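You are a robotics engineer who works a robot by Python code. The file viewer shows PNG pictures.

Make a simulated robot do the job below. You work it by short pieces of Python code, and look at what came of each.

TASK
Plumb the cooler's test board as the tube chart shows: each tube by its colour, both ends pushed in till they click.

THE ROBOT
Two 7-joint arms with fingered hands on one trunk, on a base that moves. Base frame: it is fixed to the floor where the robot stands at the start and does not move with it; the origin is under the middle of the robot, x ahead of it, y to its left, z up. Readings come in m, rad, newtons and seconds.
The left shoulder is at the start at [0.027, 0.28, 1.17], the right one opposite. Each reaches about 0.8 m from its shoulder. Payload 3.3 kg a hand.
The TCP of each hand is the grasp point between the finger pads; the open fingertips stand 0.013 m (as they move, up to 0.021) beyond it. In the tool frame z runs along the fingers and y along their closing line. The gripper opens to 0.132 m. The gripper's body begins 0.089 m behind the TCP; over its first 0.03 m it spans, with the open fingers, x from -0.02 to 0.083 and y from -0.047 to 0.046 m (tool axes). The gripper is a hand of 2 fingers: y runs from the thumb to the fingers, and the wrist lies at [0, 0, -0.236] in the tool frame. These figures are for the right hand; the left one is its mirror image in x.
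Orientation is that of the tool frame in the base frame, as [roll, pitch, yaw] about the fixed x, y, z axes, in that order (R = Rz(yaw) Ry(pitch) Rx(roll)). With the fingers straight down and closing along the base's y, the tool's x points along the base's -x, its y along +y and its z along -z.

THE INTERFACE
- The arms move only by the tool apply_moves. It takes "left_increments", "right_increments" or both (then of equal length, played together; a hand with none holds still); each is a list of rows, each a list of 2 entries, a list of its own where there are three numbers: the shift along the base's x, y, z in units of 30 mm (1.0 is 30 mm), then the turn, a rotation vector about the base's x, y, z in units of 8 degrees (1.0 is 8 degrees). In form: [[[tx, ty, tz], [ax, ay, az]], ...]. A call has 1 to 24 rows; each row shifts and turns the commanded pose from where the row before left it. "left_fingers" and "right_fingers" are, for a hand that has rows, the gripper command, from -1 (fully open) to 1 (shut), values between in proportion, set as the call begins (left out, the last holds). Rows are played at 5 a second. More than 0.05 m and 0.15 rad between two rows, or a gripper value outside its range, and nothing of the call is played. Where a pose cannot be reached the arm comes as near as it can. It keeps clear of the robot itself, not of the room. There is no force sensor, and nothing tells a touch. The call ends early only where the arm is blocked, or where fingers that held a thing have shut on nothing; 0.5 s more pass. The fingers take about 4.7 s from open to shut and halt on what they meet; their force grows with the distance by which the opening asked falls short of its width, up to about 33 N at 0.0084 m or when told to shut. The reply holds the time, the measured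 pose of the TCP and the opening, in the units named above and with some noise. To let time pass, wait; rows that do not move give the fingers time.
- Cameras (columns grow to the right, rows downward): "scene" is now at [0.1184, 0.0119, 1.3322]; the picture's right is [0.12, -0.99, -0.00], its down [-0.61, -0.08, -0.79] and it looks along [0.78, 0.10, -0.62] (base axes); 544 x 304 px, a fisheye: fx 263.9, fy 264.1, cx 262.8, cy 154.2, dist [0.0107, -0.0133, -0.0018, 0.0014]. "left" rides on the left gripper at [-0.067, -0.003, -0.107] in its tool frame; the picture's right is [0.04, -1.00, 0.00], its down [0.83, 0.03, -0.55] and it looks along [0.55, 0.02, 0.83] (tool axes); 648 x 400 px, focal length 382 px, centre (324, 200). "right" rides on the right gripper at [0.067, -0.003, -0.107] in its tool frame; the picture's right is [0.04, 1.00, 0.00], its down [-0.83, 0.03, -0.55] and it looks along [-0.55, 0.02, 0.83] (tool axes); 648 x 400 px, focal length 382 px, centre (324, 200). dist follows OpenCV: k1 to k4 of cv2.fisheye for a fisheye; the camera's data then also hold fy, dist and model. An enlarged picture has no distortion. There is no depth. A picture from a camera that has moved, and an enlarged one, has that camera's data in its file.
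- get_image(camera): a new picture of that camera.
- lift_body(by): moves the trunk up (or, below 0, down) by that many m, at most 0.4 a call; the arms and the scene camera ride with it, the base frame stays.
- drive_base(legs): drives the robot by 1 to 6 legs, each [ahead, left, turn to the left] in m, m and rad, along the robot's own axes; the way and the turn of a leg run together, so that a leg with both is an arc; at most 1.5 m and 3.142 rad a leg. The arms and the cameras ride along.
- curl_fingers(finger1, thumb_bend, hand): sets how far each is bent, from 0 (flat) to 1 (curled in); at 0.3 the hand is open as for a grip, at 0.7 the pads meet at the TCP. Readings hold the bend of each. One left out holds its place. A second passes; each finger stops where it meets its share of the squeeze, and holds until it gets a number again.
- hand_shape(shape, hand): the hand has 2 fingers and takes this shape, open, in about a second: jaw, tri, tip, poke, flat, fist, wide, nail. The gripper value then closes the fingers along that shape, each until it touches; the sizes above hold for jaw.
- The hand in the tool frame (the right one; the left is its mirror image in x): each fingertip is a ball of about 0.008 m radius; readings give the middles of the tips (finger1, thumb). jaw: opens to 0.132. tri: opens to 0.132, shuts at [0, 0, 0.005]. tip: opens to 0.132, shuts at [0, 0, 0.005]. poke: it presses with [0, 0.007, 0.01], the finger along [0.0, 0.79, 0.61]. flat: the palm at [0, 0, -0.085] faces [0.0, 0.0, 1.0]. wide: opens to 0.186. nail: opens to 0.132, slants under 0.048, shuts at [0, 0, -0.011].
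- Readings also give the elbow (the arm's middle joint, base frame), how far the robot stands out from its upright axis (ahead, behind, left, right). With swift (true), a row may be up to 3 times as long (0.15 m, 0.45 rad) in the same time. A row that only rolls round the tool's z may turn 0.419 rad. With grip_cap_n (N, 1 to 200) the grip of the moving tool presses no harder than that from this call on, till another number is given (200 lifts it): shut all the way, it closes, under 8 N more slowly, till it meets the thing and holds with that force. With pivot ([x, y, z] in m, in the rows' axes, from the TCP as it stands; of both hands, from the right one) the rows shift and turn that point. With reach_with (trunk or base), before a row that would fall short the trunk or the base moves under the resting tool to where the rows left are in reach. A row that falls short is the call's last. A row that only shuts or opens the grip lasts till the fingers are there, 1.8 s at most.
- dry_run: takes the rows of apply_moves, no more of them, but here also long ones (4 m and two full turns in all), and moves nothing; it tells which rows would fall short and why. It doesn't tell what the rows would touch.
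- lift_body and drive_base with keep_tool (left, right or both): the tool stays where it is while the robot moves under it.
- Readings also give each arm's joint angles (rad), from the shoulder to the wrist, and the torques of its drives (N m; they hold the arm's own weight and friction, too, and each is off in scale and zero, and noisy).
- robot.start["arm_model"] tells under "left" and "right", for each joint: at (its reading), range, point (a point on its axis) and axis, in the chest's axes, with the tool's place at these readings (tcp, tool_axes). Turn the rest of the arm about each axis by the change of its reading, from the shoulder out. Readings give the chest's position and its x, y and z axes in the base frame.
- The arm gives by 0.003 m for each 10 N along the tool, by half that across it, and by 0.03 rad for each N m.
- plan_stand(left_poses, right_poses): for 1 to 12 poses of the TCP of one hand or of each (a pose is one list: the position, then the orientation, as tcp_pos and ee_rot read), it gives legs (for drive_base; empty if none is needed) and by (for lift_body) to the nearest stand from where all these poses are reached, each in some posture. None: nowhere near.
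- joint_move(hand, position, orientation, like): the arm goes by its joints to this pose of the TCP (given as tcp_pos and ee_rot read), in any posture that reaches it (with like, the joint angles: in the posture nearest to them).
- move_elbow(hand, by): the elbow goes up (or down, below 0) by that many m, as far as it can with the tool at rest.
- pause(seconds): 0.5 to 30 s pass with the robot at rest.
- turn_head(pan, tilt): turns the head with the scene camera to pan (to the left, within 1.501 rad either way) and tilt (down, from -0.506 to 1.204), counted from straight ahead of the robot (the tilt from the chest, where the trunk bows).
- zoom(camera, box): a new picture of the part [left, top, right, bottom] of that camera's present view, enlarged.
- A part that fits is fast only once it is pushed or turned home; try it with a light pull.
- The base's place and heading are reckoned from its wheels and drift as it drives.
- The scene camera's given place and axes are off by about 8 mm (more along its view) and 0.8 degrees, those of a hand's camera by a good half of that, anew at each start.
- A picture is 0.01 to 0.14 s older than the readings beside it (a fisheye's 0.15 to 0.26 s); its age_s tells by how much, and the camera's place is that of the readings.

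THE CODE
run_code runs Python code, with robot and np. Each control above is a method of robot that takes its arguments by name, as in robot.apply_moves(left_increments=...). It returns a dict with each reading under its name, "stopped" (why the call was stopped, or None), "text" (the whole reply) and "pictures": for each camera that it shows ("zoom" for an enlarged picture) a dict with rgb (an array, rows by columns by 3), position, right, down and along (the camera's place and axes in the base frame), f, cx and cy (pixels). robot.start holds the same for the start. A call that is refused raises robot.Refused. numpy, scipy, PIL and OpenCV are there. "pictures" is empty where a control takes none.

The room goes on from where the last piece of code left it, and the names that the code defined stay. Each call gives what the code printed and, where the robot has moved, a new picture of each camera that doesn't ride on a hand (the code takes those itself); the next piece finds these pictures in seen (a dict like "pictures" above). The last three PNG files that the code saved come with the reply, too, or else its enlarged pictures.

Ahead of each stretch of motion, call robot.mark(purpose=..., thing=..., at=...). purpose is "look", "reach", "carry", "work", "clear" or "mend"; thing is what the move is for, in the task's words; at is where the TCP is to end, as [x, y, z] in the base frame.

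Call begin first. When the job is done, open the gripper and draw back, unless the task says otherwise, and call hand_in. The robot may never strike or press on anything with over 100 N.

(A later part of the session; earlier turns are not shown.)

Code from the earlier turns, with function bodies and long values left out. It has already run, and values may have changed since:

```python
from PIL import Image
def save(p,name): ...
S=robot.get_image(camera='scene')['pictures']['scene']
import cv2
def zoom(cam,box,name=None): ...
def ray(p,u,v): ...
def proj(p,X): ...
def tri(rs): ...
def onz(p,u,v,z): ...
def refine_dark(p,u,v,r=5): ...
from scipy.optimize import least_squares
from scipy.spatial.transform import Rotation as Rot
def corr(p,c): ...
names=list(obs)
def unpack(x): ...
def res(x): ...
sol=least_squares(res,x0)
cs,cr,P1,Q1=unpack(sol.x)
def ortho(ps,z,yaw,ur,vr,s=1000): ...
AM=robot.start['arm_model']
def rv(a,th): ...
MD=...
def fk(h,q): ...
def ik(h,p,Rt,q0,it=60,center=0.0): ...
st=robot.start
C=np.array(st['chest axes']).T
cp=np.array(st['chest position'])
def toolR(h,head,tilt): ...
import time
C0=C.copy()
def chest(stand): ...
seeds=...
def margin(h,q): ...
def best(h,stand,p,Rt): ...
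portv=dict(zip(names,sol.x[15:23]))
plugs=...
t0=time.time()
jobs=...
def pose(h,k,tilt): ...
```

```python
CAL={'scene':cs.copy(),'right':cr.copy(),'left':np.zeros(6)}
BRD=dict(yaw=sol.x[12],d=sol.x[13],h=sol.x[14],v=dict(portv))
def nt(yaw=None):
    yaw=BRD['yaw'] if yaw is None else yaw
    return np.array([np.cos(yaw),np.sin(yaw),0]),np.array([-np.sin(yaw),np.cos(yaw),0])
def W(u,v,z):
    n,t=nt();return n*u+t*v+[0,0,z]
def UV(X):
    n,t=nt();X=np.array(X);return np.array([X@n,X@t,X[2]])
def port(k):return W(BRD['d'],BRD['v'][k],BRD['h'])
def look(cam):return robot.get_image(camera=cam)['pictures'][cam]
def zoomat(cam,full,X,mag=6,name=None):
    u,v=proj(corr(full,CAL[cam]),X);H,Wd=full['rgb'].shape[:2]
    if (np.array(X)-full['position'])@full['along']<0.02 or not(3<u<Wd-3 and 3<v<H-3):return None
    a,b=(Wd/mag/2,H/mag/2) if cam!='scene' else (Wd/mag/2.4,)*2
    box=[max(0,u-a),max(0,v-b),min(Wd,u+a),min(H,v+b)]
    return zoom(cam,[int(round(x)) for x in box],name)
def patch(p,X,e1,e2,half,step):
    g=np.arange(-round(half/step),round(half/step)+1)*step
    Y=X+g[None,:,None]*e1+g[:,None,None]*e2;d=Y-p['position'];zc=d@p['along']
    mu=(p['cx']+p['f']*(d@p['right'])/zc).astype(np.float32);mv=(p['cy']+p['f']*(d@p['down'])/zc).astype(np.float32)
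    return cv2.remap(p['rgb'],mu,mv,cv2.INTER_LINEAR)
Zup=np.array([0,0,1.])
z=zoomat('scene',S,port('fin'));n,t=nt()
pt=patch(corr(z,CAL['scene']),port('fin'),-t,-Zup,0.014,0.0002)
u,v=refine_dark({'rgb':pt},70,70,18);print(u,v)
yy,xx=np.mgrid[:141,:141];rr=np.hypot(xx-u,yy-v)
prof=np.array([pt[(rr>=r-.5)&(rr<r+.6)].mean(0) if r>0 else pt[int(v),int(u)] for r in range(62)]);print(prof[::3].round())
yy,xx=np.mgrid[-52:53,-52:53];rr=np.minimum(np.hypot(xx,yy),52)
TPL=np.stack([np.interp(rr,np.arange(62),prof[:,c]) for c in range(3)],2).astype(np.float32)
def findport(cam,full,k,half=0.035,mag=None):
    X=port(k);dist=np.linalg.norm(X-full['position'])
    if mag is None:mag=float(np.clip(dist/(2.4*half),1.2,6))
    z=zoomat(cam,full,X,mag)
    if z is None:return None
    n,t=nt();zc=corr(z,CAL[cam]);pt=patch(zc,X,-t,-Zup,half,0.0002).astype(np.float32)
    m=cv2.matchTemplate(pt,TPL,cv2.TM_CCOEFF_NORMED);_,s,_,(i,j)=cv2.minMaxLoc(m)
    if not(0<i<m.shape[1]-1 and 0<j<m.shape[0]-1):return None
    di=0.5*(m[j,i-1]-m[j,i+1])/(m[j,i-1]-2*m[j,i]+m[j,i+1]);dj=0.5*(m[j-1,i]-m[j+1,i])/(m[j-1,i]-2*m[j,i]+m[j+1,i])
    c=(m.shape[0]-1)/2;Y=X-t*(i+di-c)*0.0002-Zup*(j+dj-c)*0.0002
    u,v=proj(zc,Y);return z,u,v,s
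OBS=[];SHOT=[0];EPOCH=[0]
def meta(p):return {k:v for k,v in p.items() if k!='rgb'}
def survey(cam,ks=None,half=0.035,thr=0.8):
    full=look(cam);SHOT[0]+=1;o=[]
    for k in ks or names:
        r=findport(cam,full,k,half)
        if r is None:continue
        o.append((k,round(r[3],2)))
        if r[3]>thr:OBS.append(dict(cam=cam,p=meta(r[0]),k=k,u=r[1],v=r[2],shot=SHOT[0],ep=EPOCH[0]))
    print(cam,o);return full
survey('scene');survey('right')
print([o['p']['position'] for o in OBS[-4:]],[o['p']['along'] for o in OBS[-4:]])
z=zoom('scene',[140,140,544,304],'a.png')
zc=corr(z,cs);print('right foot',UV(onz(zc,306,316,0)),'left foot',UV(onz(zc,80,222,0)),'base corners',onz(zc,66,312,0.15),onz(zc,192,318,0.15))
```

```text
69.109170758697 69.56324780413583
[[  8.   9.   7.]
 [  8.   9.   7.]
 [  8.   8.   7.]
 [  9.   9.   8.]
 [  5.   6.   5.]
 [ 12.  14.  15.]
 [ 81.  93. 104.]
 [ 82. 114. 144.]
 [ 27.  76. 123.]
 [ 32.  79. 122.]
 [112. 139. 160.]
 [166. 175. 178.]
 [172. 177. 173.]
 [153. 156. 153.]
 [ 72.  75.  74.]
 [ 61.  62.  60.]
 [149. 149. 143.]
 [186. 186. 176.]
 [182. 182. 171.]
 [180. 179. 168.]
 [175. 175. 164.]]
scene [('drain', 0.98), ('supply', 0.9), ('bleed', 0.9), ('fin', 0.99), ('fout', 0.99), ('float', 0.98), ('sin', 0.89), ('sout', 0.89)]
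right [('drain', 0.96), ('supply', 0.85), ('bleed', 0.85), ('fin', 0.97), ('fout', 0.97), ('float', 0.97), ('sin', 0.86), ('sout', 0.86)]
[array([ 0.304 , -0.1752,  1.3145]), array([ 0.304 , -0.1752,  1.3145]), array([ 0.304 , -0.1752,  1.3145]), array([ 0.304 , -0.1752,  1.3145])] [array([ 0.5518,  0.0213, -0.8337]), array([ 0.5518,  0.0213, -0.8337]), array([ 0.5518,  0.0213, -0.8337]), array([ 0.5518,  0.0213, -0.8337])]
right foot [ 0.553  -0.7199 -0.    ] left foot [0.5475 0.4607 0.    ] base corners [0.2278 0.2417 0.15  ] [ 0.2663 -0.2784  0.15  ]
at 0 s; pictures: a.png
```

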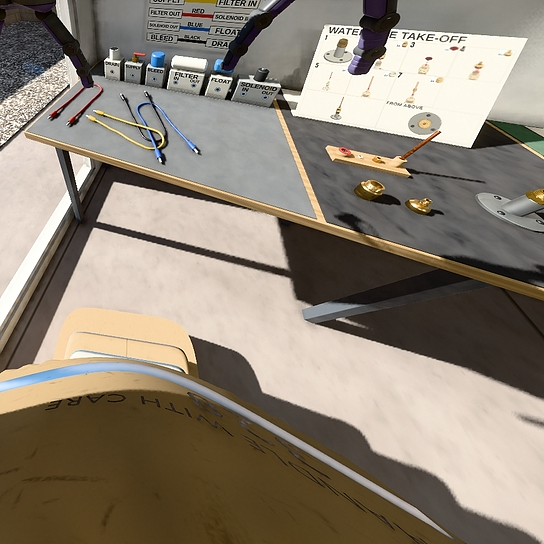

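```python
robot.mark(purpose='reach',thing='black tube',at=[0.376,0.163,1.39])
r=robot.lift_body(by=0.22);print(r['text'])
Sb=survey('scene');Rb=survey('right')
Rb1=zoomat('right',Rb,W(0.62,0.1,0.88),2.5,'a.png');Sb1=zoomat('scene',Sb,W(0.65,0.2,0.88),3,'b.png')
```

```text
t: 3.1
left_tcp_pos: [0.3767, 0.1619, 1.3916]
left_ee_rot: [-3.142, -0.001, 3.141]
left_finger_gap: 0.132
left_shape: jaw
left_bend: [0.3, 0.3]
left_fingertips: [[0.0005, 0.0741, 0.0052], [0.0001, -0.0747, 0.0049]]
left_joint angles: [2.759, -0.002, -2.45, 1.426, -1.0, 1.283, -1.899]
left_joint torques: [10.53, 1.44, -0.2, -5.31, -0.1, 0.01, -0.05]
left_elbow: [0.1506, 0.26, 1.6528]
right_tcp_pos: [0.3686, -0.1707, 1.4308]
right_ee_rot: [3.136, 0.012, 3.141]
right_finger_gap: 0.1318
right_shape: jaw
right_bend: [0.3, 0.3]
right_fingertips: [[0.0003, 0.0749, 0.0044], [-0.0005, -0.0731, 0.0052]]
right_joint angles: [2.786, -0.105, -2.541, 1.227, -1.36, 1.447, 0.81]
right_joint torques: [6.69, 2.12, 0.15, -4.98, -0.03, 0.15, 0.02]
right_elbow: [0.1428, -0.2336, 1.6527]
trunk travel left (down, up): [-0.672, 0.089]
robot x, y, heading: [0.0004, 0.0015, -0.002]
stands out: [0.468, 0.28, 0.343, 0.337]
chest position: [0.006, -0.0007, 1.3888]
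chest axes: [[1.0, 0.0, -0.0043], [0.0, 1.0, 0.0], [0.0043, 0.0, 1.0]]
head pan, tilt: [0.126, 0.663]
scene [('drain', 0.98), ('supply', 0.88), ('bleed', 0.88), ('fin', 0.98), ('fout', 0.99), ('float', 0.98), ('sin', 0.88), ('sout', 0.88)]
right [('drain', 0.96), ('supply', 0.85), ('bleed', 0.85), ('fin', 0.96), ('fout', 0.96), ('float', 0.96), ('sin', 0.85), ('sout', 0.85)]
at 3 s; pictures: scene, a.png, b.png
```

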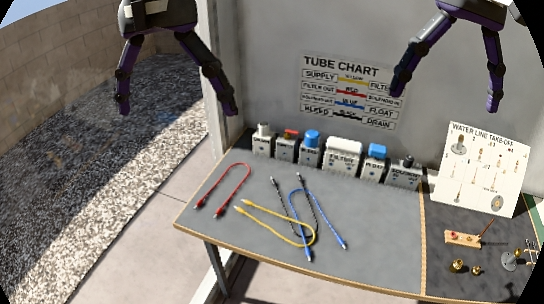

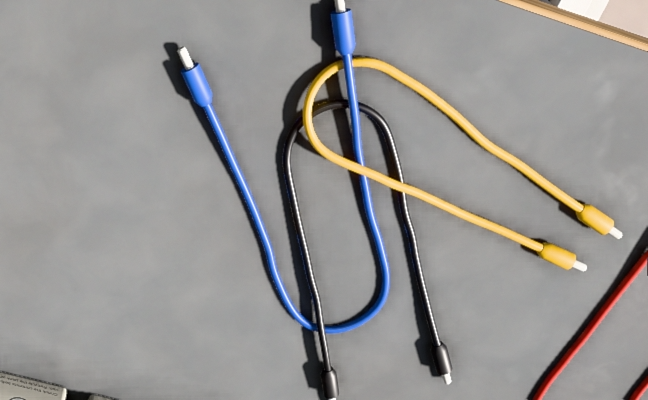

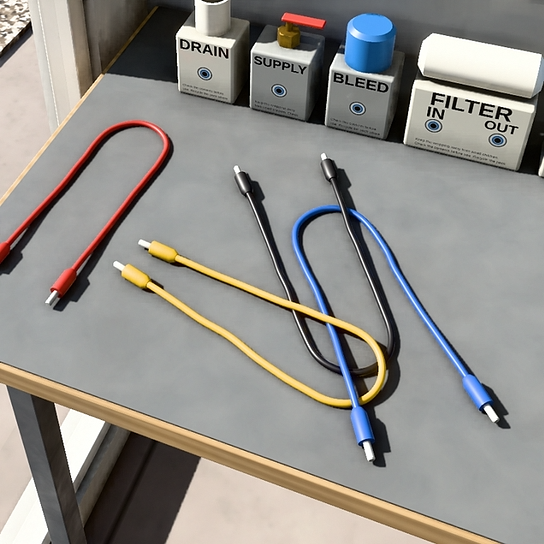

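```python
BRD=dict(ep=[np.array([sol.x[12],0,0.])],d=0.85,h=sol.x[14],v=dict(portv))
def nt(yaw=None):
    yaw=BRD['ep'][-1][0] if yaw is None else yaw
    return np.array([np.cos(yaw),np.sin(yaw),0]),np.array([-np.sin(yaw),np.cos(yaw),0])
def W(u,v,z,e=None):
    e=BRD['ep'][-1] if e is None else e
    n,t=nt(e[0]);return n*(u+e[1])+t*(v+e[2])+[0,0,z]
def UV(X,e=None):
    e=BRD['ep'][-1] if e is None else e
    n,t=nt(e[0]);X=np.array(X);return np.array([X@n-e[1],X@t-e[2],X[2]])
CAMS=['scene','right','left'];PTS={}
def BA(verbose=True):
    from scipy.sparse import lil_matrix
    ne=len(BRD['ep']);shots=sorted({o['shot'] for o in OBS});pk=list(PTS)
    x0=np.r_[np.concatenate([CAL[c] for c in CAMS]),BRD['h'],[BRD['v'][k] for k in names],np.concatenate(BRD['ep']),np.array([PTS[k] for k in pk]).ravel(),np.zeros(6*len(shots))]
    i1=27+3*ne;i2=i1+3*len(pk)
    pos=np.array([o['p']['position'] for o in OBS]);B=np.array([np.array([o['p']['right'],o['p']['down'],o['p']['along']]).T for o in OBS]);B=Rot.from_matrix(B).as_matrix()
    xy=np.array([[(o['u']-o['p']['cx'])/o['p']['f'],(o['v']-o['p']['cy'])/o['p']['f']] for o in OBS])
    ci=np.array([CAMS.index(o['cam']) for o in OBS]);si=np.array([shots.index(o['shot']) for o in OBS]);ei=np.array([o['ep'] for o in OBS]);ki=np.array([(names+pk).index(o['k']) for o in OBS])
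    sg=np.array([o.get('sg',0.0002) for o in OBS])
    def f(x):
        cal=x[:18].reshape(3,6);E=x[27:i1].reshape(-1,3)[ei];sh=x[i2:].reshape(-1,6)
        Pb=np.r_[np.c_[np.full(8,BRD['d']),x[19:27],np.full(8,x[18])],x[i1:i2].reshape(-1,3)][ki]
        a,b=Pb[:,0]+E[:,1],Pb[:,1]+E[:,2];c_,s_=np.cos(E[:,0]),np.sin(E[:,0])
        X=np.c_[c_*a-s_*b,s_*a+c_*b,Pb[:,2]];cc=cal[ci]+sh[si]
        d=np.einsum('nij,ni->nj',B,X-pos)-cc[:,3:];d=Rot.from_rotvec(cc[:,:3]).inv().apply(d)
        r=(d[:,:2]-xy*d[:,2:])/sg[:,None]
        pr=cal/np.array([[.014,.014,.014,.008,.008,.012]]+[[.008,.008,.008,.0045,.0045,.007]]*2)
        return np.r_[r.ravel(),pr.ravel(),(sh/[.001,.001,.001,.0005,.0005,.0005]).ravel(),(x[23]-0.003)/1e-5]
    s=least_squares(f,x0,x_scale=0.01);x=s.x;sd=np.sqrt(np.diag(np.linalg.pinv(s.jac.T@s.jac)))
    for i,c in enumerate(CAMS):CAL[c]=x[6*i:6*i+6].copy()
    BRD['h']=x[18];BRD['v']=dict(zip(names,x[19:27]));BRD['ep']=list(x[27:i1].reshape(-1,3).copy())
    for i,k in enumerate(pk):PTS[k]=x[i1+3*i:i1+3*i+3].copy()
    rr=s.fun[:2*len(OBS)]
    print('chi2',round(2*s.cost,1),'n',len(rr),'max',np.abs(rr).max().round(1),'h',x[18].round(4),'+-',sd[18].round(4),'ep',BRD['ep'][-1],sd[i1-3:i1])
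    if verbose:
        for i,c in enumerate(CAMS):print(c,CAL[c],sd[6*i:6*i+6])
        print(x[19:27]);print(x[i2:].reshape(-1,6)[-6:]);print(PTS)
    return s
s=BA()
```

```text
chi2 13.5 n 64 max 1.0 h 0.9061 +- 0.0063 ep [-0.2633  0.0121  0.0036] [0.0074 0.0053 0.0055]
scene [-0.0114  0.0027  0.0217 -0.0011  0.0105  0.004 ] [0.004  0.0057 0.0047 0.0043 0.0052 0.006 ]
right [-0.0019  0.0061 -0.0006 -0.0003  0.0029 -0.0041] [0.0038 0.0043 0.0059 0.004  0.0041 0.006 ]
left [ 0.  0.  0.  0. -0. -0.] [0.008  0.008  0.008  0.0045 0.0045 0.007 ]
[ 0.3505  0.2553  0.1603  0.073   0.003  -0.0852 -0.1733 -0.2435]
[[-0.0005  0.      0.0003  0.      0.0002  0.    ]
 [-0.0005 -0.0002 -0.0003 -0.0001  0.0002 -0.0001]
 [ 0.0004  0.     -0.0002 -0.     -0.0001 -0.    ]
 [ 0.0005  0.0003  0.0002  0.0001 -0.0001  0.0001]]
{}
at 3 s; pictures: none, as the robot has not moved
```

```python
def drive_to(u,v,keep=None,dh=0):
    global r
    x,y,hd=r['robot x, y, heading'];T=W(u,v,0);th=BRD['ep'][-1][0]+dh-hd
    d=rv([0,0,1],-hd-th/2)@(T-[x,y,0])/np.sinc(th/2/np.pi)
    kw=dict(keep_tool=keep) if keep else {}
    r=robot.drive_base(legs=[[float(d[0]),float(d[1]),float(th)]],**kw)
    x,y,hd=r['robot x, y, heading'];print('stopped',r['stopped'],'base',UV([x,y,0]),hd)
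    BRD['ep'].append(BRD['ep'][-1].copy());EPOCH[0]+=1
robot.mark(purpose='reach',thing='black tube',at=W(0.25+0.376,-0.04+0.16,1.39).tolist())
drive_to(0.25,-0.04)
r=robot.turn_head(pan=0.3,tilt=1.0);print(r['text'])
Sb=survey('scene',half=0.04);Rb=survey('right',half=0.04);s=BA()
```

```text
stopped None base [ 0.2573 -0.0395  0.    ] -0.251
t: 7.5
left_tcp_pos: [0.6588, -0.0411, 1.3905]
left_ee_rot: [-3.141, -0.002, 2.889]
left_finger_gap: 0.132
left_shape: jaw
left_bend: [0.3, 0.3]
left_fingertips: [[0.0005, 0.0741, 0.0052], [0.0001, -0.0747, 0.0049]]
left_joint angles: [2.759, 0.002, -2.45, 1.428, -1.002, 1.281, -1.899]
left_joint torques: [10.14, 1.74, 0.02, -4.8, -0.03, -0.05, -0.01]
left_elbow: [0.4618, 0.1119, 1.6529]
right_tcp_pos: [0.5674, -0.3624, 1.432]
right_ee_rot: [3.136, 0.012, 2.889]
right_finger_gap: 0.1318
right_shape: jaw
right_bend: [0.3, 0.3]
right_fingertips: [[0.0003, 0.0749, 0.0044], [-0.0005, -0.0731, 0.0052]]
right_joint angles: [2.786, -0.106, -2.545, 1.225, -1.356, 1.45, 0.81]
right_joint torques: [6.32, 2.49, 0.35, -4.73, -0.11, 0.04, 0.01]
right_elbow: [0.3342, -0.3659, 1.6527]
trunk travel left (down, up): [-0.671, 0.09]
robot x, y, heading: [0.2507, -0.1047, -0.251]
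stands out: [0.468, 0.299, 0.344, 0.337]
chest position: [0.258, -0.1047, 1.3894]
chest axes: [[0.9686, -0.2488, -0.0044], [0.2488, 0.9686, -0.0001], [0.0043, -0.001, 1.0]]
head pan, tilt: [0.298, 1.002]
scene [('drain', 0.92), ('supply', 0.81), ('bleed', 0.81), ('fin', 0.94), ('fout', 0.95), ('float', 0.94), ('sin', 0.83), ('sout', 0.83)]
right [('drain', 0.84), ('supply', 0.68), ('bleed', 0.69), ('fin', 0.88), ('fout', 0.89), ('float', 0.88), ('sin', 0.73), ('sout', 0.73)]
chi2 19.5 n 88 max 1.0 h 0.9035 +- 0.0049 ep [-0.2595  0.0153  0.0057] [0.004  0.0032 0.0047]
scene [-0.01    0.0012  0.0199 -0.0018  0.0106  0.0111] [0.0039 0.0033 0.0032 0.0041 0.004  0.0037]
right [-0.0044  0.0068 -0.0029  0.0012  0.0049  0.0027] [0.0027 0.0025 0.0035 0.0038 0.0025 0.004 ]
left [ 0.  0.  0. -0. -0. -0.] [0.008  0.008  0.008  0.0045 0.0045 0.007 ]
[ 0.3503  0.2551  0.1601  0.0729  0.003  -0.0851 -0.1731 -0.2431]
[[-0.0002  0.0002  0.0003  0.0001  0.0001  0.0001]
 [-0.0006 -0.     -0.0003 -0.      0.0003 -0.    ]
 [ 0.0005  0.0001 -0.0002  0.     -0.0001 -0.    ]
 [ 0.0009  0.0007  0.0004  0.0002 -0.0003 -0.    ]
 [-0.0004 -0.0003 -0.     -0.0002  0.0001  0.    ]
 [-0.0003 -0.0005 -0.0002 -0.0001  0.0001  0.0001]]
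{}
at 8 s; pictures: scene, 082_zoom.png, 083_zoom.png, 084_zoom.png
```

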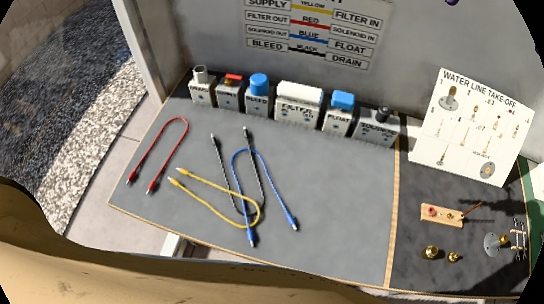

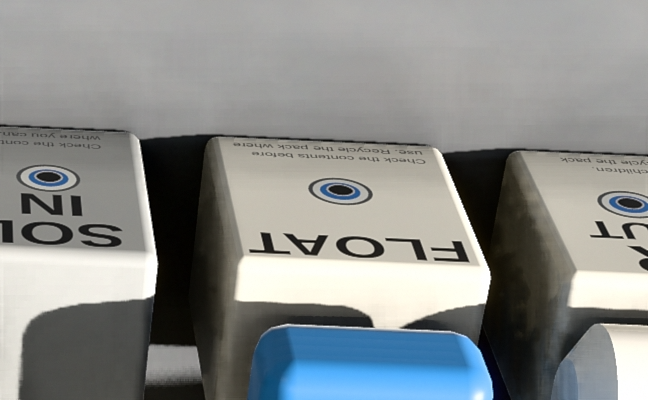

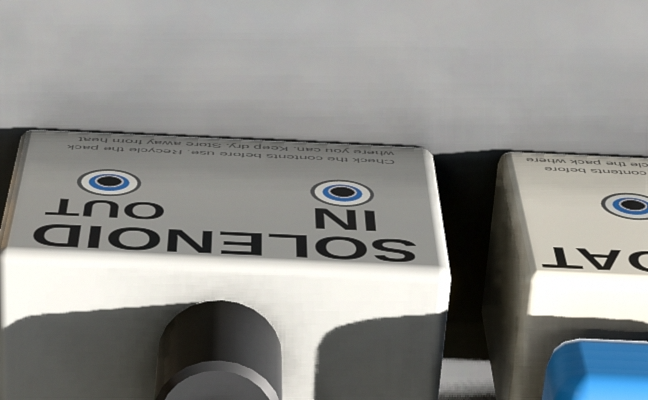

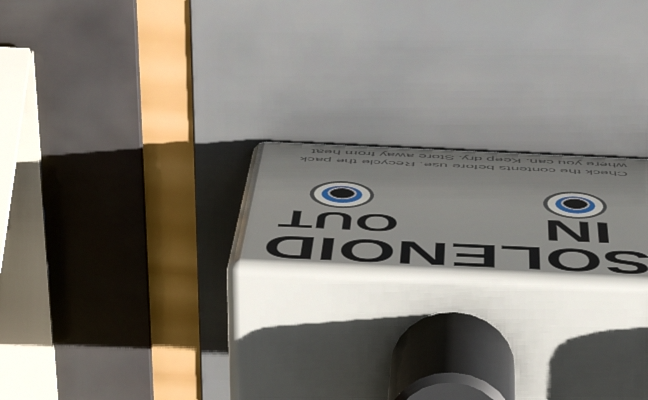

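```python
n,t=nt()
z1=zoomat('scene',Sb,port('fin'),5);z2=zoomat('right',Rb,port('fin'),4)
ims=[patch(corr(z,CAL[c]),port('fin')-Zup*0.0,-t,-Zup,0.06,0.00025) for z,c in((z1,'scene'),(z2,'right'))]
Image.fromarray(np.hstack(ims)).save('a.png')
ims=[]
for k in('blk1','blk2'):
    X=W(plugs[k][0],plugs[k][1]+0.005,0.871);row=[]
    for c,f in(('scene',Sb),('right',Rb)):
        z=zoomat(c,f,X,6);row.append(patch(corr(z,CAL[c]),X,-t,-n,0.04,0.0002) if z else np.zeros((401,401,3),np.uint8))
    ims.append(np.hstack(row))
Image.fromarray(np.vstack(ims)).save('b.png')
z=zoomat('scene',Sb,W(0.58,0.31,0.871),6,'c.png')
```

```text
at 8 s; pictures: a.png, b.png, c.png
```

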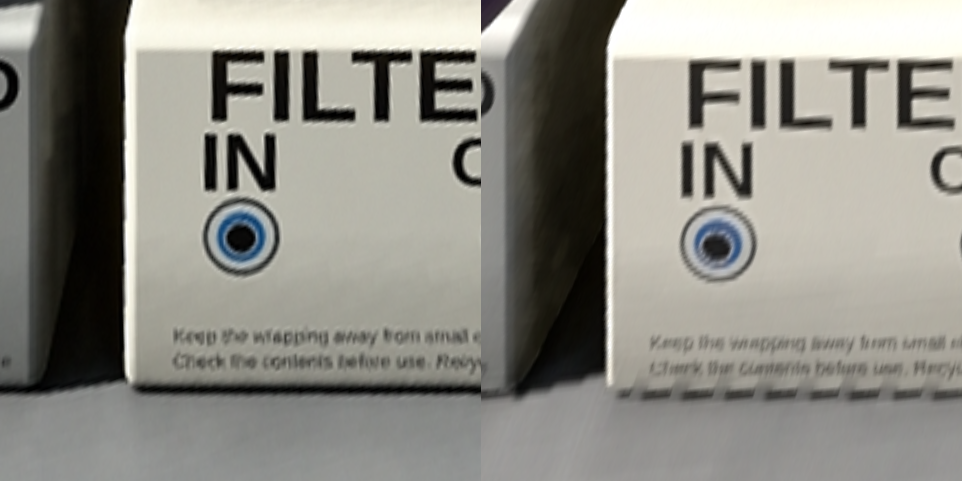

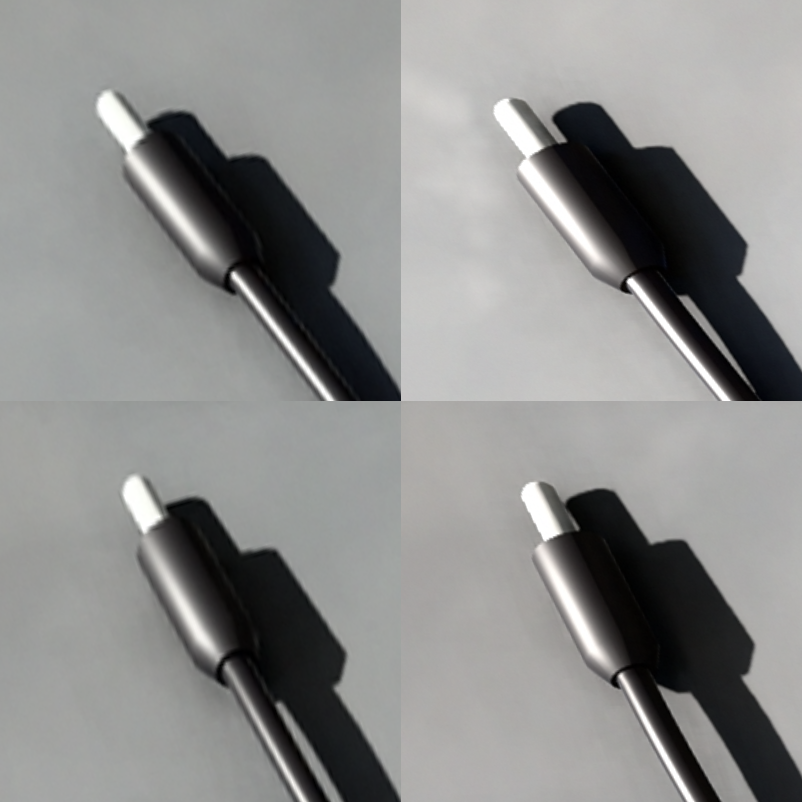

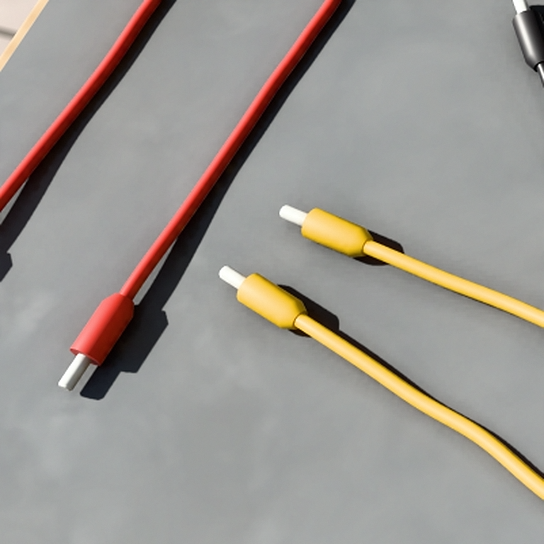

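```python
from scipy.spatial.transform import Slerp
from scipy.ndimage import gaussian_filter1d
def cur(h):return np.array(r[h+'_tcp_pos']),Rot.from_euler('xyz',r[h+'_ee_rot']).as_matrix()
def RB(h,head,tilt):return toolR(h,head+np.degrees(BRD['ep'][-1][0]),tilt)
def fing(w):return float(np.clip(1-2*w/0.132,-1,1))
def mkrows(h,wps,vmax=0.035,wmax=0.13,start=None,smooth=0.06,nmin=1):
    p0,R0=start or cur(h);Ps=[p0]+[np.array(w[0]) for w in wps];Rs=Rot.from_matrix([R0]+[w[1] for w in wps])
    seg=[max(np.linalg.norm(Ps[i+1]-Ps[i])/vmax,(Rs[i+1]*Rs[i].inv()).magnitude()/wmax,1e-3) for i in range(len(wps))]
    T=np.r_[0,np.cumsum(seg)];N=max(nmin,int(np.ceil(T[-1]+(1 if T[-1]>2 else 0))))
    w=np.ones(N)
    if N>3:w[0]=w[-1]=0.5
    s=np.r_[0,np.cumsum(w)]/w.sum()*T[-1];s=np.clip(s,0,T[-1])
    g=np.linspace(0,T[-1],201);Pg=np.stack([np.interp(g,T,np.array(Ps)[:,i]) for i in range(3)],1)
    if smooth and len(wps)>1:
        E=np.r_[2*Pg[0]-Pg[:0:-1],Pg,2*Pg[-1]-Pg[-2::-1]];Pg=gaussian_filter1d(E,200*smooth,axis=0)[200:401]
    Pp=np.stack([np.interp(s,g,Pg[:,i]) for i in range(3)],1);Rr=Slerp(T,Rs)(s)
    return [[((Pp[i+1]-Pp[i])/0.03).tolist(),((Rr[i+1]*Rr[i].inv()).as_rotvec()/np.radians(8)).tolist()] for i in range(N)]
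def status(h):
    p,Rm=cur(h);x=Rm[:,0]*(1 if h=='left' else -1);n,t=nt()
    print('t',r['t'],'stopped',r['stopped'],h,'uvz',UV(p),'head %.1f tilt %.1f roll %.1f'%(np.degrees(np.arctan2(x@t,x@n)),np.degrees(np.arcsin(x[2])),np.degrees(np.arcsin(Rm[2,1]))),'gap',r[h+'_finger_gap'],'q',r[h+'_joint angles'],'tq',r[h+'_joint torques'],'tips',r[h+'_fingertips'],'chest',r['chest position'])
def play(h,rows,f=None,**kw):
    global r
    k=int(np.ceil(len(rows)/24));m=int(np.ceil(len(rows)/k))
    for i in range(0,len(rows),m):
        a={h+'_increments':rows[i:i+m],**kw}
        if f is not None:a[h+'_fingers']=f
        r=robot.apply_moves(**a)
        if r['stopped']:print(r['text']);break
    status(h);return not r['stopped']
def move(h,wps,f=None,vmax=0.035,wmax=0.13,smooth=0.06,nmin=1,**kw):
    return play(h,mkrows(h,wps,vmax,wmax,smooth=smooth,nmin=nmin),f,**kw)
def dry(h,wps):
    for s in(1,1.5,2,3,4,6):
        rows=mkrows(h,wps,0.035*s,0.13*s)
        if len(rows)<=24:break
    print(robot.dry_run(**{h+'_increments':rows})['text'])
TZ=lambda:BRD['h']-0.040
# blk2 from the top view: sleeve middle
b2=np.array([0.773+0.001,0.170+0.001]);print(b2)
way=[(W(0.66,0.14,1.28),RB('left',260,12)),(W(0.69,0.15,1.08),RB('left',340,25)),(W(0.755,0.162,0.93),RB('left',388,30)),(W(*b2,0.877),RB('left',388,30))]
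dry('left',way)
g=robot.get_image(camera='left');print(g.keys(),g['text']);save(g['pictures']['left'],'a.png')
```

```text
[0.774 0.171]
every row is in reach
left fingertips at the last pose, as now bent (base frame): [[0.826, -0.102, 0.874], [0.792, 0.043, 0.874]]
dict_keys(['stopped', 'text', 'taken', 'pictures']) taken
at 8 s; pictures: scene, a.png
```

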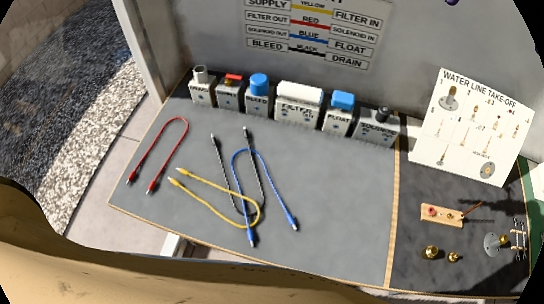

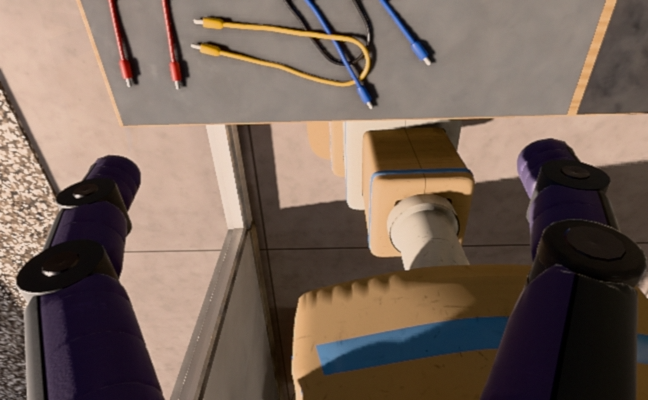

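```python
yy,xx=np.mgrid[-52:53,-52:53];TM=(np.hypot(xx,yy)<=52).astype(np.float32)[:,:,None].repeat(3,2)
def findport(cam,full,k,half=0.035,mag=None):
    X=port(k);dist=np.linalg.norm(X-full['position'])
    if mag is None:mag=float(np.clip(dist/(2.4*half),1.2,6))
    z=zoomat(cam,full,X,mag)
    if z is None:return None
    n,t=nt();zc=corr(z,CAL[cam]);pt=patch(zc,X,-t,-Zup,half,0.0002).astype(np.float32)
    pt+=np.random.RandomState(0).randn(*pt.shape).astype(np.float32)
    m=np.nan_to_num(cv2.matchTemplate(pt,TPL,cv2.TM_CCOEFF_NORMED,mask=TM),posinf=0,neginf=0);_,s,_,(i,j)=cv2.minMaxLoc(m)
    if not(0<i<m.shape[1]-1 and 0<j<m.shape[0]-1):return None
    di=0.5*(m[j,i-1]-m[j,i+1])/(m[j,i-1]-2*m[j,i]+m[j,i+1]);dj=0.5*(m[j-1,i]-m[j+1,i])/(m[j-1,i]-2*m[j,i]+m[j+1,i])
    c=(m.shape[0]-1)/2;Y=X-t*(i+di-c)*0.0002-Zup*(j+dj-c)*0.0002
    u,v=proj(zc,Y);return z,u,v,s
PTS.update(y1=np.array([0.563,0.308,0.872]),y2=np.array([0.601,0.296,0.872]))
def yfeat(cam,full):
    n,t=nt();ims=[]
    for k in('y1','y2'):
        X=W(*PTS[k]);z=zoomat(cam,full,X,5)
        if z is None:continue
        zc=corr(z,CAL[cam]);pt=patch(zc,X,-t,-n,0.035,0.0002);f=pt.astype(float)
        m=((f[...,0]-f[...,2])/(f[...,0]+10)>0.3).astype(np.uint8)
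        m=cv2.morphologyEx(m,cv2.MORPH_CLOSE,np.ones((9,9),np.uint8));m=cv2.morphologyEx(m,cv2.MORPH_OPEN,cv2.getStructuringElement(cv2.MORPH_ELLIPSE,(55,55)))
        N,lab,stt,cen=cv2.connectedComponentsWithStats(m)
        if N<2:continue
        i=1+np.argmin(np.linalg.norm(cen[1:]-175,axis=1));print(cam,k,stt[i,4],cen[i])
        if stt[i,4]<9500:continue
        u,v=proj(zc,X-t*(cen[i,0]-175)*2e-4-n*(cen[i,1]-175)*2e-4)
        OBS.append(dict(cam=cam,p=meta(z),k=k,u=u,v=v,shot=SHOT[0],ep=EPOCH[0],sg=0.0005))
SHOT[0]+=1;yfeat('left',look('left'));yfeat('scene',survey('scene',half=0.02));yfeat('right',survey('right',half=0.02))
robot.mark(purpose='reach',thing='black tube',at=W(*b2,0.877).tolist())
move('left',way[:2],f=fing(0.04))
Lb=survey('left',half=0.03);s=BA();save(Lb,'a.png')
```

```text
left y1 18352 [229.7434 144.464 ]
left y2 16817 [230.6937 144.2795]
scene [('drain', 0.91), ('supply', 0.84), ('bleed', 0.84), ('fin', 0.93), ('fout', 0.93), ('float', 0.93), ('sin', 0.86), ('sout', 0.86)]
scene y1 15365 [205.0028 191.5647]
scene y2 16609 [207.1558 189.7454]
right [('drain', 0.86), ('supply', 0.78), ('bleed', 0.79), ('fin', 0.9), ('fout', 0.9), ('float', 0.89), ('sin', 0.81), ('sout', 0.81)]
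t 13.7 stopped None left uvz [0.6885 0.1515 1.0805] head -20.0 tilt 24.9 roll 0.3 gap 0.0396 q [1.737, 0.6, -1.923, 2.037, -1.051, -0.37, 1.014] tq [13.12, -1.66, 4.04, -0.76, 0.28, -0.24, -0.07] tips [[-0.001, 0.0287, 0.0045], [0.0008, -0.028, 0.0044]] chest [0.2587, -0.1054, 1.3905]
left [('supply', 0.87), ('bleed', 0.86), ('fin', 0.94), ('fout', 0.53), ('float', 0.33), ('sin', 0.85), ('sout', 0.82)]
chi2 27.1 n 134 max 0.9 h 0.9019 +- 0.0037 ep [-0.2605  0.0168  0.006 ] [0.0031 0.0026 0.0026]
scene [-0.01    0.0011  0.0207 -0.0009  0.0106  0.0132] [0.0036 0.0025 0.0026 0.0023 0.0035 0.0028]
right [-0.0042  0.0067 -0.002   0.0004  0.0054  0.0048] [0.0023 0.002  0.0027 0.0019 0.0021 0.003 ]
left [-0.0039 -0.0015 -0.0026 -0.0024  0.0032 -0.0027] [0.0066 0.0031 0.0032 0.0017 0.0031 0.0028]
[ 0.3504  0.2552  0.1601  0.073   0.003  -0.085  -0.173  -0.243 ]
[[-0.0001 -0.0003 -0.0001 -0.0001  0.     -0.    ]
 [-0.0001 -0.0005 -0.0002 -0.0001  0.      0.0001]
 [-0.     -0.     -0.     -0.      0.     -0.    ]
 [-0.0001 -0.0002 -0.0001 -0.0001  0.      0.0001]
 [-0.0001 -0.0006 -0.0002 -0.0001  0.0001 -0.0001]
 [-0.      0.     -0.     -0.      0.     -0.    ]]
{'y1': array([0.561 , 0.3048, 0.865 ]), 'y2': array([0.5998, 0.2924, 0.8648])}
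at 14 s; pictures: scene, a.png
```

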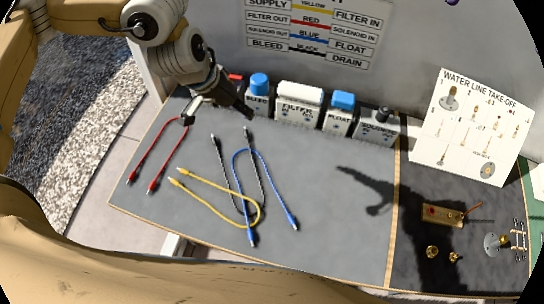

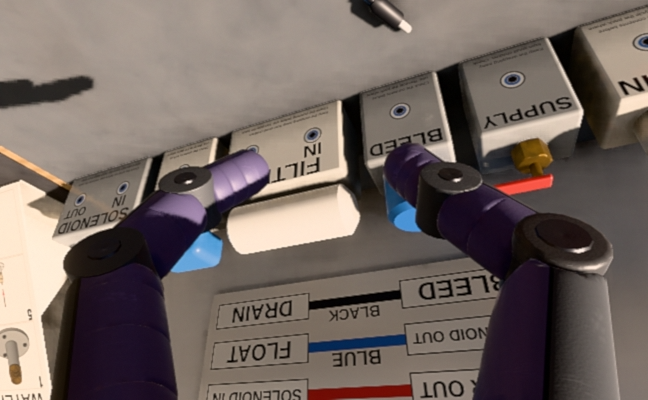

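```python
move('left',[(W(0.760,0.163,0.925),RB('left',388,30))],f=fing(0.034))
Lb=survey('left',half=0.02);s=BA()
def sv(p,name):Image.fromarray(p['rgb'][::-1,::-1]).save(name)
sv(Lb,'a.png');Sb=look('scene');zoomat('scene',Sb,cur('left')[0],4,'b.png')
z=zoom('left',[216,70,432,210]);sv(z,'c.png')
```

```text
t 16.1 stopped None left uvz [0.7587 0.1641 0.9256] head 27.9 tilt 30.1 roll -0.3 gap 0.0349 q [1.302, 0.115, -1.977, 1.147, -1.058, -0.6, 1.545] tq [15.36, -1.12, 2.63, -0.21, 0.04, -0.43, -0.05] tips [[0.0004, 0.0255, 0.0037], [0.0003, -0.0247, 0.0053]] chest [0.2588, -0.1043, 1.3898]
left [('drain', 0.31), ('supply', 0.87), ('bleed', 0.76), ('fin', 0.93)]
chi2 30.0 n 138 max 0.9 h 0.9037 +- 0.003 ep [-0.2618  0.0181  0.0078] [0.0026 0.0011 0.0022]
scene [-0.0094  0.0015  0.0216 -0.0014  0.0089  0.0135] [0.0034 0.0025 0.0023 0.0021 0.003  0.0023]
right [-0.0051  0.0061 -0.0009  0.0014  0.0065  0.0046] [0.0022 0.0019 0.0023 0.0017 0.0017 0.0024]
left [-0.0042 -0.0027 -0.0023 -0.0009  0.0047 -0.0024] [0.0024 0.0028 0.0017 0.001  0.0027 0.0016]
[ 0.3502  0.255   0.16    0.0729  0.003  -0.0849 -0.1728 -0.2427]
[[-0.0002 -0.0004 -0.0002 -0.0001  0.0001  0.0001]
 [-0.0001 -0.0002 -0.0001 -0.0001  0.0001 -0.    ]
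 [ 0.0001 -0.0002 -0.     -0.0001 -0.      0.    ]
 [-0.0002 -0.0005 -0.0002 -0.0001  0.0001 -0.0001]
 [-0.0003  0.0001  0.0004 -0.      0.0003  0.0001]
 [ 0.0004  0.0001 -0.0003  0.0001 -0.0003 -0.0001]]
{'y1': array([0.5592, 0.3015, 0.8725]), 'y2': array([0.5976, 0.2892, 0.8722])}
at 16 s; pictures: scene, a.png, b.png, c.png
```

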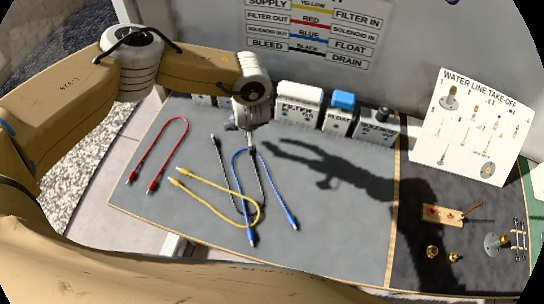

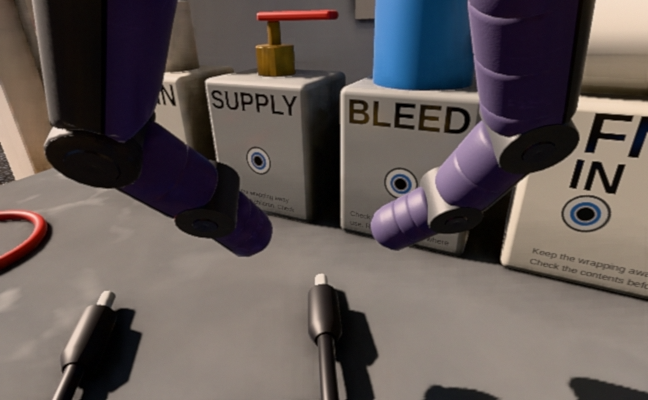

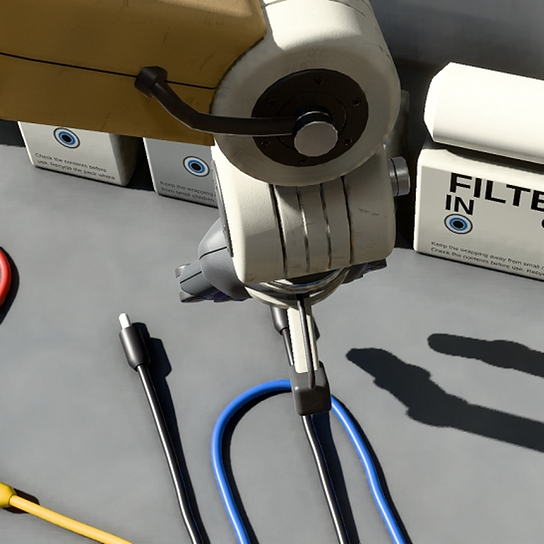

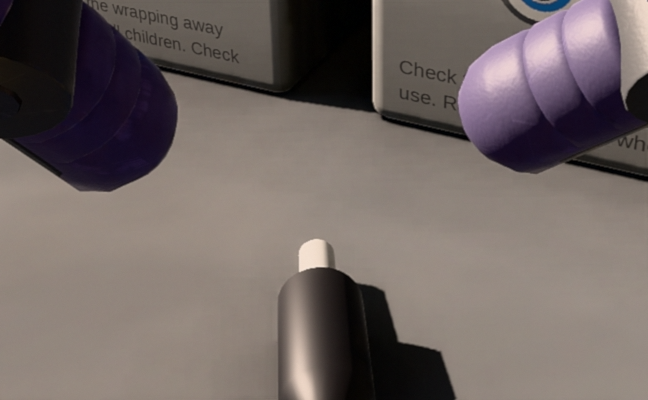

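```python
LS=0.013;RS=0.008
def axis(head,pitch):
    a=np.radians(head)+BRD['ep'][-1][0];b=np.radians(pitch);return np.array([np.cos(a)*np.cos(b),np.sin(a)*np.cos(b),np.sin(b)])
def projN(p,X):
    d=np.asarray(X)-p['position'];zc=d@p['along'];return np.stack([p['cx']+p['f']*(d@p['right'])/zc,p['cy']+p['f']*(d@p['down'])/zc],-1)
def circ(c,a,rad,N=48):
    e1=np.cross(a,[0.01,0.02,1]);e1/=np.linalg.norm(e1);e2=np.cross(a,e1);th=np.linspace(0,2*np.pi,N,endpoint=False)
    return c+rad*(np.cos(th)[:,None]*e1+np.sin(th)[:,None]*e2)
def poly(im,pts,col):cv2.polylines(im,[np.round(pts*16).astype(np.int32).reshape(-1,1,2)],True,col,1,cv2.LINE_AA,4)
def drawplug(im,pc,F,a,col=(0,255,0)):
    for s_,rad in((LS,0.0025),(LS-0.001,0.00318),(0,RS),(-0.025,RS),(-0.032,0.004)):poly(im,projN(pc,circ(F+a*s_,a,rad)),col)
def drawtips(im,pc,h):
    p,Rm=cur(h)
    for tp in r[h+'_fingertips']:
        c=p+Rm@tp;a=c-pc['position'];a/=np.linalg.norm(a);poly(im,projN(pc,circ(c,a,0.008)),(255,255,0))
z=zoom('left',[200,30,448,230]);zc=corr(z,CAL['left']);im=z['rgb'].copy();drawtips(im,zc,'left')
Lc=corr(Lb,CAL['left'])
A=onz(Lc,647-321,399-279,TZ()+0.008);B=onz(Lc,647-326,399-341,TZ()+0.008);a=(A-B)/np.linalg.norm(A-B);print(UV(A),UV(B),np.linalg.norm(A-B))
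drawplug(im,zc,B+a*0.032,a);sv({'rgb':im},'a.png')
Rb=look('right');z=zoomat('right',Rb,B+Zup*0.02,6);zc=corr(z,CAL['right']);im=z['rgb'].copy();drawtips(im,zc,'left');drawplug(im,zc,B+a*0.032,a);sv({'rgb':im},'b.png')
z=zoomat('left',Lb,port('fin')-Zup*0.02,2.5);Image.fromarray(patch(corr(z,CAL['left']),port('fin'),-t,-Zup,0.05,0.0002)).save('c.png')
p,Rm=cur('left');print(Rm.T@(Lb['position']-p),Rm.T@Lb['along'],Rm.T@Lb['right'])
```

```text
[0.7934 0.1814 0.8717] [0.7588 0.1621 0.8717] 0.039655928231142855
[-0.0666 -0.0021 -0.1074] [0.5515 0.0232 0.8338] [ 0.0417 -0.999   0.0002]
at 16 s; pictures: a.png, b.png, c.png
```

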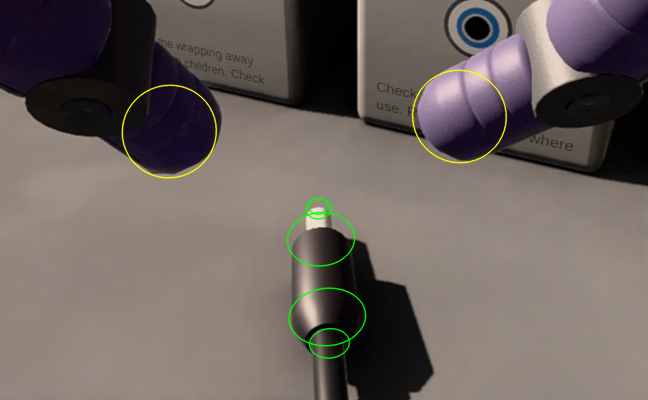

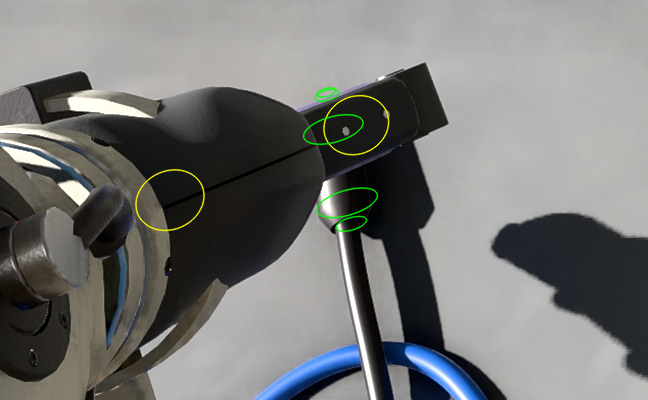

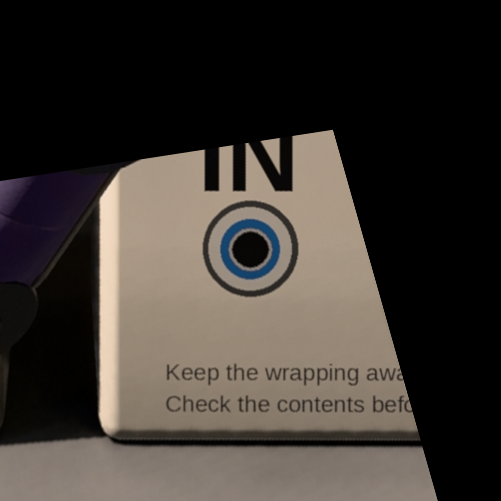

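```python
RS=0.007
Za=zoom('left',[216,10,432,144]);sv(Za,'a.png')
a=axis(29,0);F=W(0.7565,0.161,TZ()+0.007)+a*0.032
Rg=RB('left',29,30);G=F-a*0.014+Zup*0.0045-Rg[:,2]*0.0045
move('left',[(G+Zup*0.015-a*0.002,Rg),(G,Rg)],vmax=0.012)
Lb=survey('left',half=0.02);s=BA()
Zb=zoom('left',[216,70,432,204]);zc=corr(Zb,CAL['left']);im=Zb['rgb'].copy();drawtips(im,zc,'left');drawplug(im,zc,F,a);sv({'rgb':im},'c.png');sv(Zb,'b.png')
```

```text
t 17.7 stopped None left uvz [0.7713 0.1689 0.8798] head 29.0 tilt 29.8 roll -0.1 gap 0.0349 q [1.19, 0.038, -2.026, 0.857, -0.88, -0.522, 1.381] tq [15.13, -1.63, 1.77, -0.54, 0.17, -0.48, 0.02] tips [[0.0004, 0.0255, 0.0037], [0.0003, -0.0247, 0.0053]] chest [0.2588, -0.1044, 1.3898]
left [('drain', 0.23), ('supply', 0.84), ('bleed', 0.84)]
chi2 30.9 n 142 max 0.9 h 0.9043 +- 0.0029 ep [-0.2616  0.0177  0.0078] [0.0026 0.001  0.0022]
scene [-0.0092  0.0016  0.0214 -0.0017  0.009   0.0134] [0.0034 0.0025 0.0022 0.0021 0.003  0.0023]
right [-0.0052  0.0061 -0.0011  0.0018  0.0064  0.0044] [0.0022 0.0019 0.0023 0.0016 0.0017 0.0024]
left [-0.004  -0.0028 -0.0026 -0.0009  0.0049 -0.0027] [0.0022 0.0027 0.0017 0.001  0.0027 0.0015]
[ 0.3499  0.2548  0.1599  0.0728  0.003  -0.0849 -0.1727 -0.2426]
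[[-0.0001 -0.0002 -0.0001 -0.0001  0.0001 -0.    ]
 [ 0.0001 -0.0001 -0.     -0.0001 -0.      0.    ]
 [-0.0002 -0.0005 -0.0002 -0.0001  0.0001 -0.0001]
 [-0.0004  0.0001  0.0004 -0.      0.0004  0.0001]
 [ 0.0002  0.0002 -0.0002  0.0002 -0.0002 -0.0001]
 [ 0.0002 -0.0001 -0.0001 -0.0001 -0.0002  0.    ]]
{'y1': array([0.5596, 0.3015, 0.8725]), 'y2': array([0.5981, 0.2893, 0.8722])}
at 18 s; pictures: scene, a.png, c.png, b.png
```

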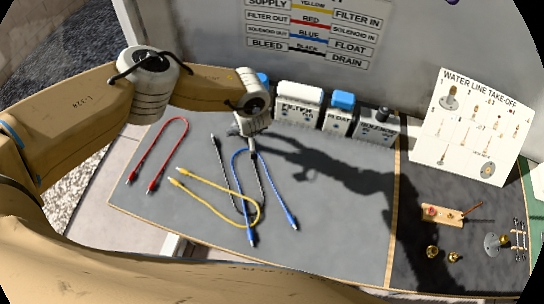

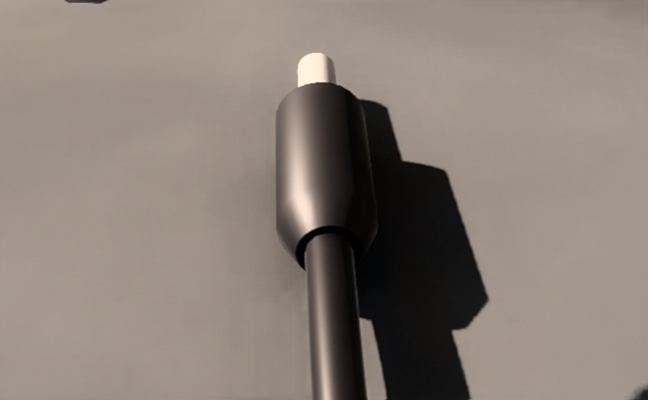

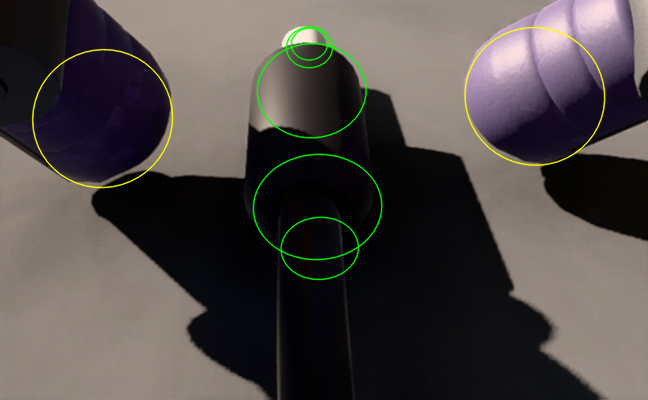

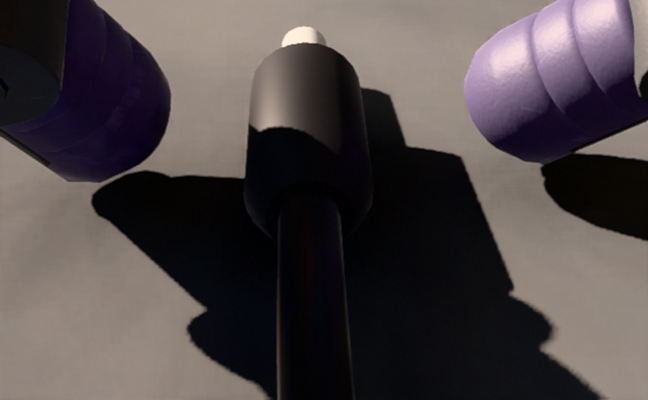

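```python
DIM=dict(ls=0.013,rs=0.007,lc=0.022,lt=0.029,rr=0.0045)
def prims(F,a,D):
    return {'stub':np.r_[circ(F+a*D['ls'],a,0.0022),circ(F+a*(D['ls']-0.001),a,0.00318),circ(F,a,0.00318)],
            'sleeve':np.r_[circ(F,a,D['rs']),circ(F-a*D['lc'],a,D['rs']),circ(F-a*D['lt'],a,D['rr'])],
            'rear':circ(F-a*D['lt'],a,D['rr']),'junc':circ(F-a*D['lt'],a,0.00318)}
from scipy.spatial import ConvexHull
def sdist(pts2,q):
    eq=ConvexHull(pts2).equations;return (np.asarray(q,float)@eq[:,:2].T+eq[:,2]).max(1)
fl=lambda L_:[(647-u,399-v) for u,v in L_]
mA={'stub':fl([(315,53),(298,70),(335,70)]),'sleeve':fl([(317,82),(276,120),(276,215),(366,120),(378,215),(286,251),(371,245),(290,93)]),'rear':fl([(329,226),(295,254)]),'junc':fl([(329,234),(305,255),(355,255)])}
mB={'stub':fl([(303,26.5),(282,43),(326,43)]),'sleeve':fl([(305,43),(251,90),(245,185),(360,90),(373,185),(262,59),(350,60),(255,222)]),'junc':fl([(310,194),(277,228),(342,228)])}
def f(x):
    D=dict(zip(DIM,x[5:]));F=W(*x[:3]);a=axis(x[3],x[4]);pr=prims(F,a,D);o=[]
    for z,m in((Za,mA),(Zb,mB)):
        zc=corr(z,CAL['left'])
        for k,q in m.items():o+=list(sdist(projN(zc,pr[k]),q))
    return np.array(o)
s=least_squares(f,np.r_[UV(F),29,0,list(DIM.values())],x_scale=[.001]*3+[1,1]+[.001]*5)
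print(s.x,s.fun.round(1),np.sqrt(np.diag(np.linalg.inv(s.jac.T@s.jac))));p,Rm=cur('left');print([UV(p+Rm@tp) for tp in r['left_fingertips']],TZ())
g=(255*(Zb['rgb']/255.)**0.4).astype(np.uint8);sv({'rgb':g},'a.png')
```

```text
[ 0.783   0.1759  0.8716 28.8334 -3.6797  0.0147  0.007   0.0239  0.029
  0.0044] [ 0.5 -3.   2.   0.5 -3.2 -2.3  3.5  3.2 -2.5  1.4 -1.6  2.  -1.4  1.4
 -2.1  4.4 -0.2  1.3 -2.4 -0.8  1.5  2.  -3.1 -3.3  3.3 -0.4  1.2 -0.9
  6.5  0.2] [0.0004 0.0002 0.0003 0.1115 0.7923 0.0005 0.0001 0.0004 0.0006 0.0001]
[array([0.786 , 0.1475, 0.8767]), array([0.7622, 0.1917, 0.8754])] 0.8642545864552327
at 18 s; pictures: a.png
```

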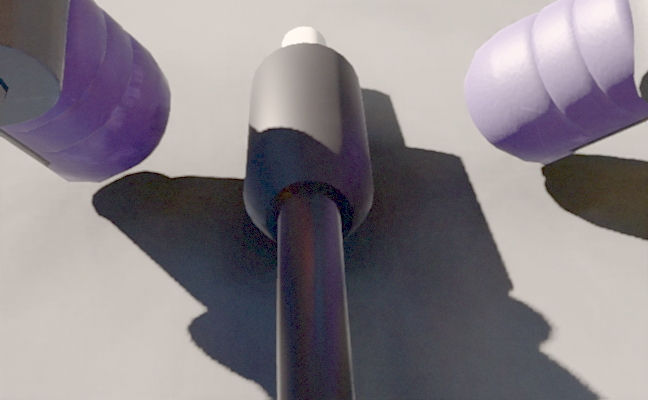

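```python
DIM.update(ls=0.014,lc=0.024,lt=0.030,rr=0.0044)
def drawplug(im,pc,F,a,col=(0,255,0)):
    D=DIM
    for s_,rad in((D['ls']-0.001,0.00318),(0,D['rs']),(-D['lc'],D['rs']),(-D['lt'],D['rr'])):poly(im,projN(pc,circ(F+a*s_,a,rad)),col)
F=W(*s.x[:3]);a=axis(s.x[3],s.x[4])
def mid(h):
    p,Rm=cur(h);return p+Rm@np.mean(r[h+'_fingertips'],0)
def shift(h,d,n=1,f=None,**kw):return play(h,[[(np.array(d)/0.03/n).tolist(),[0,0,0]]]*n,f,**kw)
d=F-a*0.014-mid('left');d[2]=-0.0032
shift('left',d)
shift('left',[0,0,0],1,f=1.0)
def hv(h='left',name='a.png',box=[216,70,432,204],gam=0.6):
    z=zoom(h,box);sv({'rgb':(255*(z['rgb']/255.)**gam).astype(np.uint8)},name);return z
Zc=hv()
```

```text
t 18.2 stopped None left uvz [0.7683 0.1667 0.8778] head 29.0 tilt 29.9 roll -0.1 gap 0.0349 q [1.185, 0.042, -2.028, 0.873, -0.878, -0.536, 1.389] tq [13.55, -1.96, 1.67, -0.38, -0.09, 0.03, -0.01] tips [[0.0004, 0.0255, 0.0037], [0.0003, -0.0247, 0.0053]] chest [0.2587, -0.1045, 1.3898]
t 20.2 stopped None left uvz [0.768  0.1668 0.8776] head 29.0 tilt 29.9 roll -0.2 gap 0.0083 q [1.183, 0.04, -2.026, 0.867, -0.88, -0.534, 1.388] tq [13.6, -2.47, 2.08, 0.36, 0.41, 0.14, 0.03] tips [[0.0, 0.0111, 0.0046], [-0.0001, -0.0107, 0.0049]] chest [0.2585, -0.1042, 1.3898]
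at 20 s; pictures: scene, a.png
```

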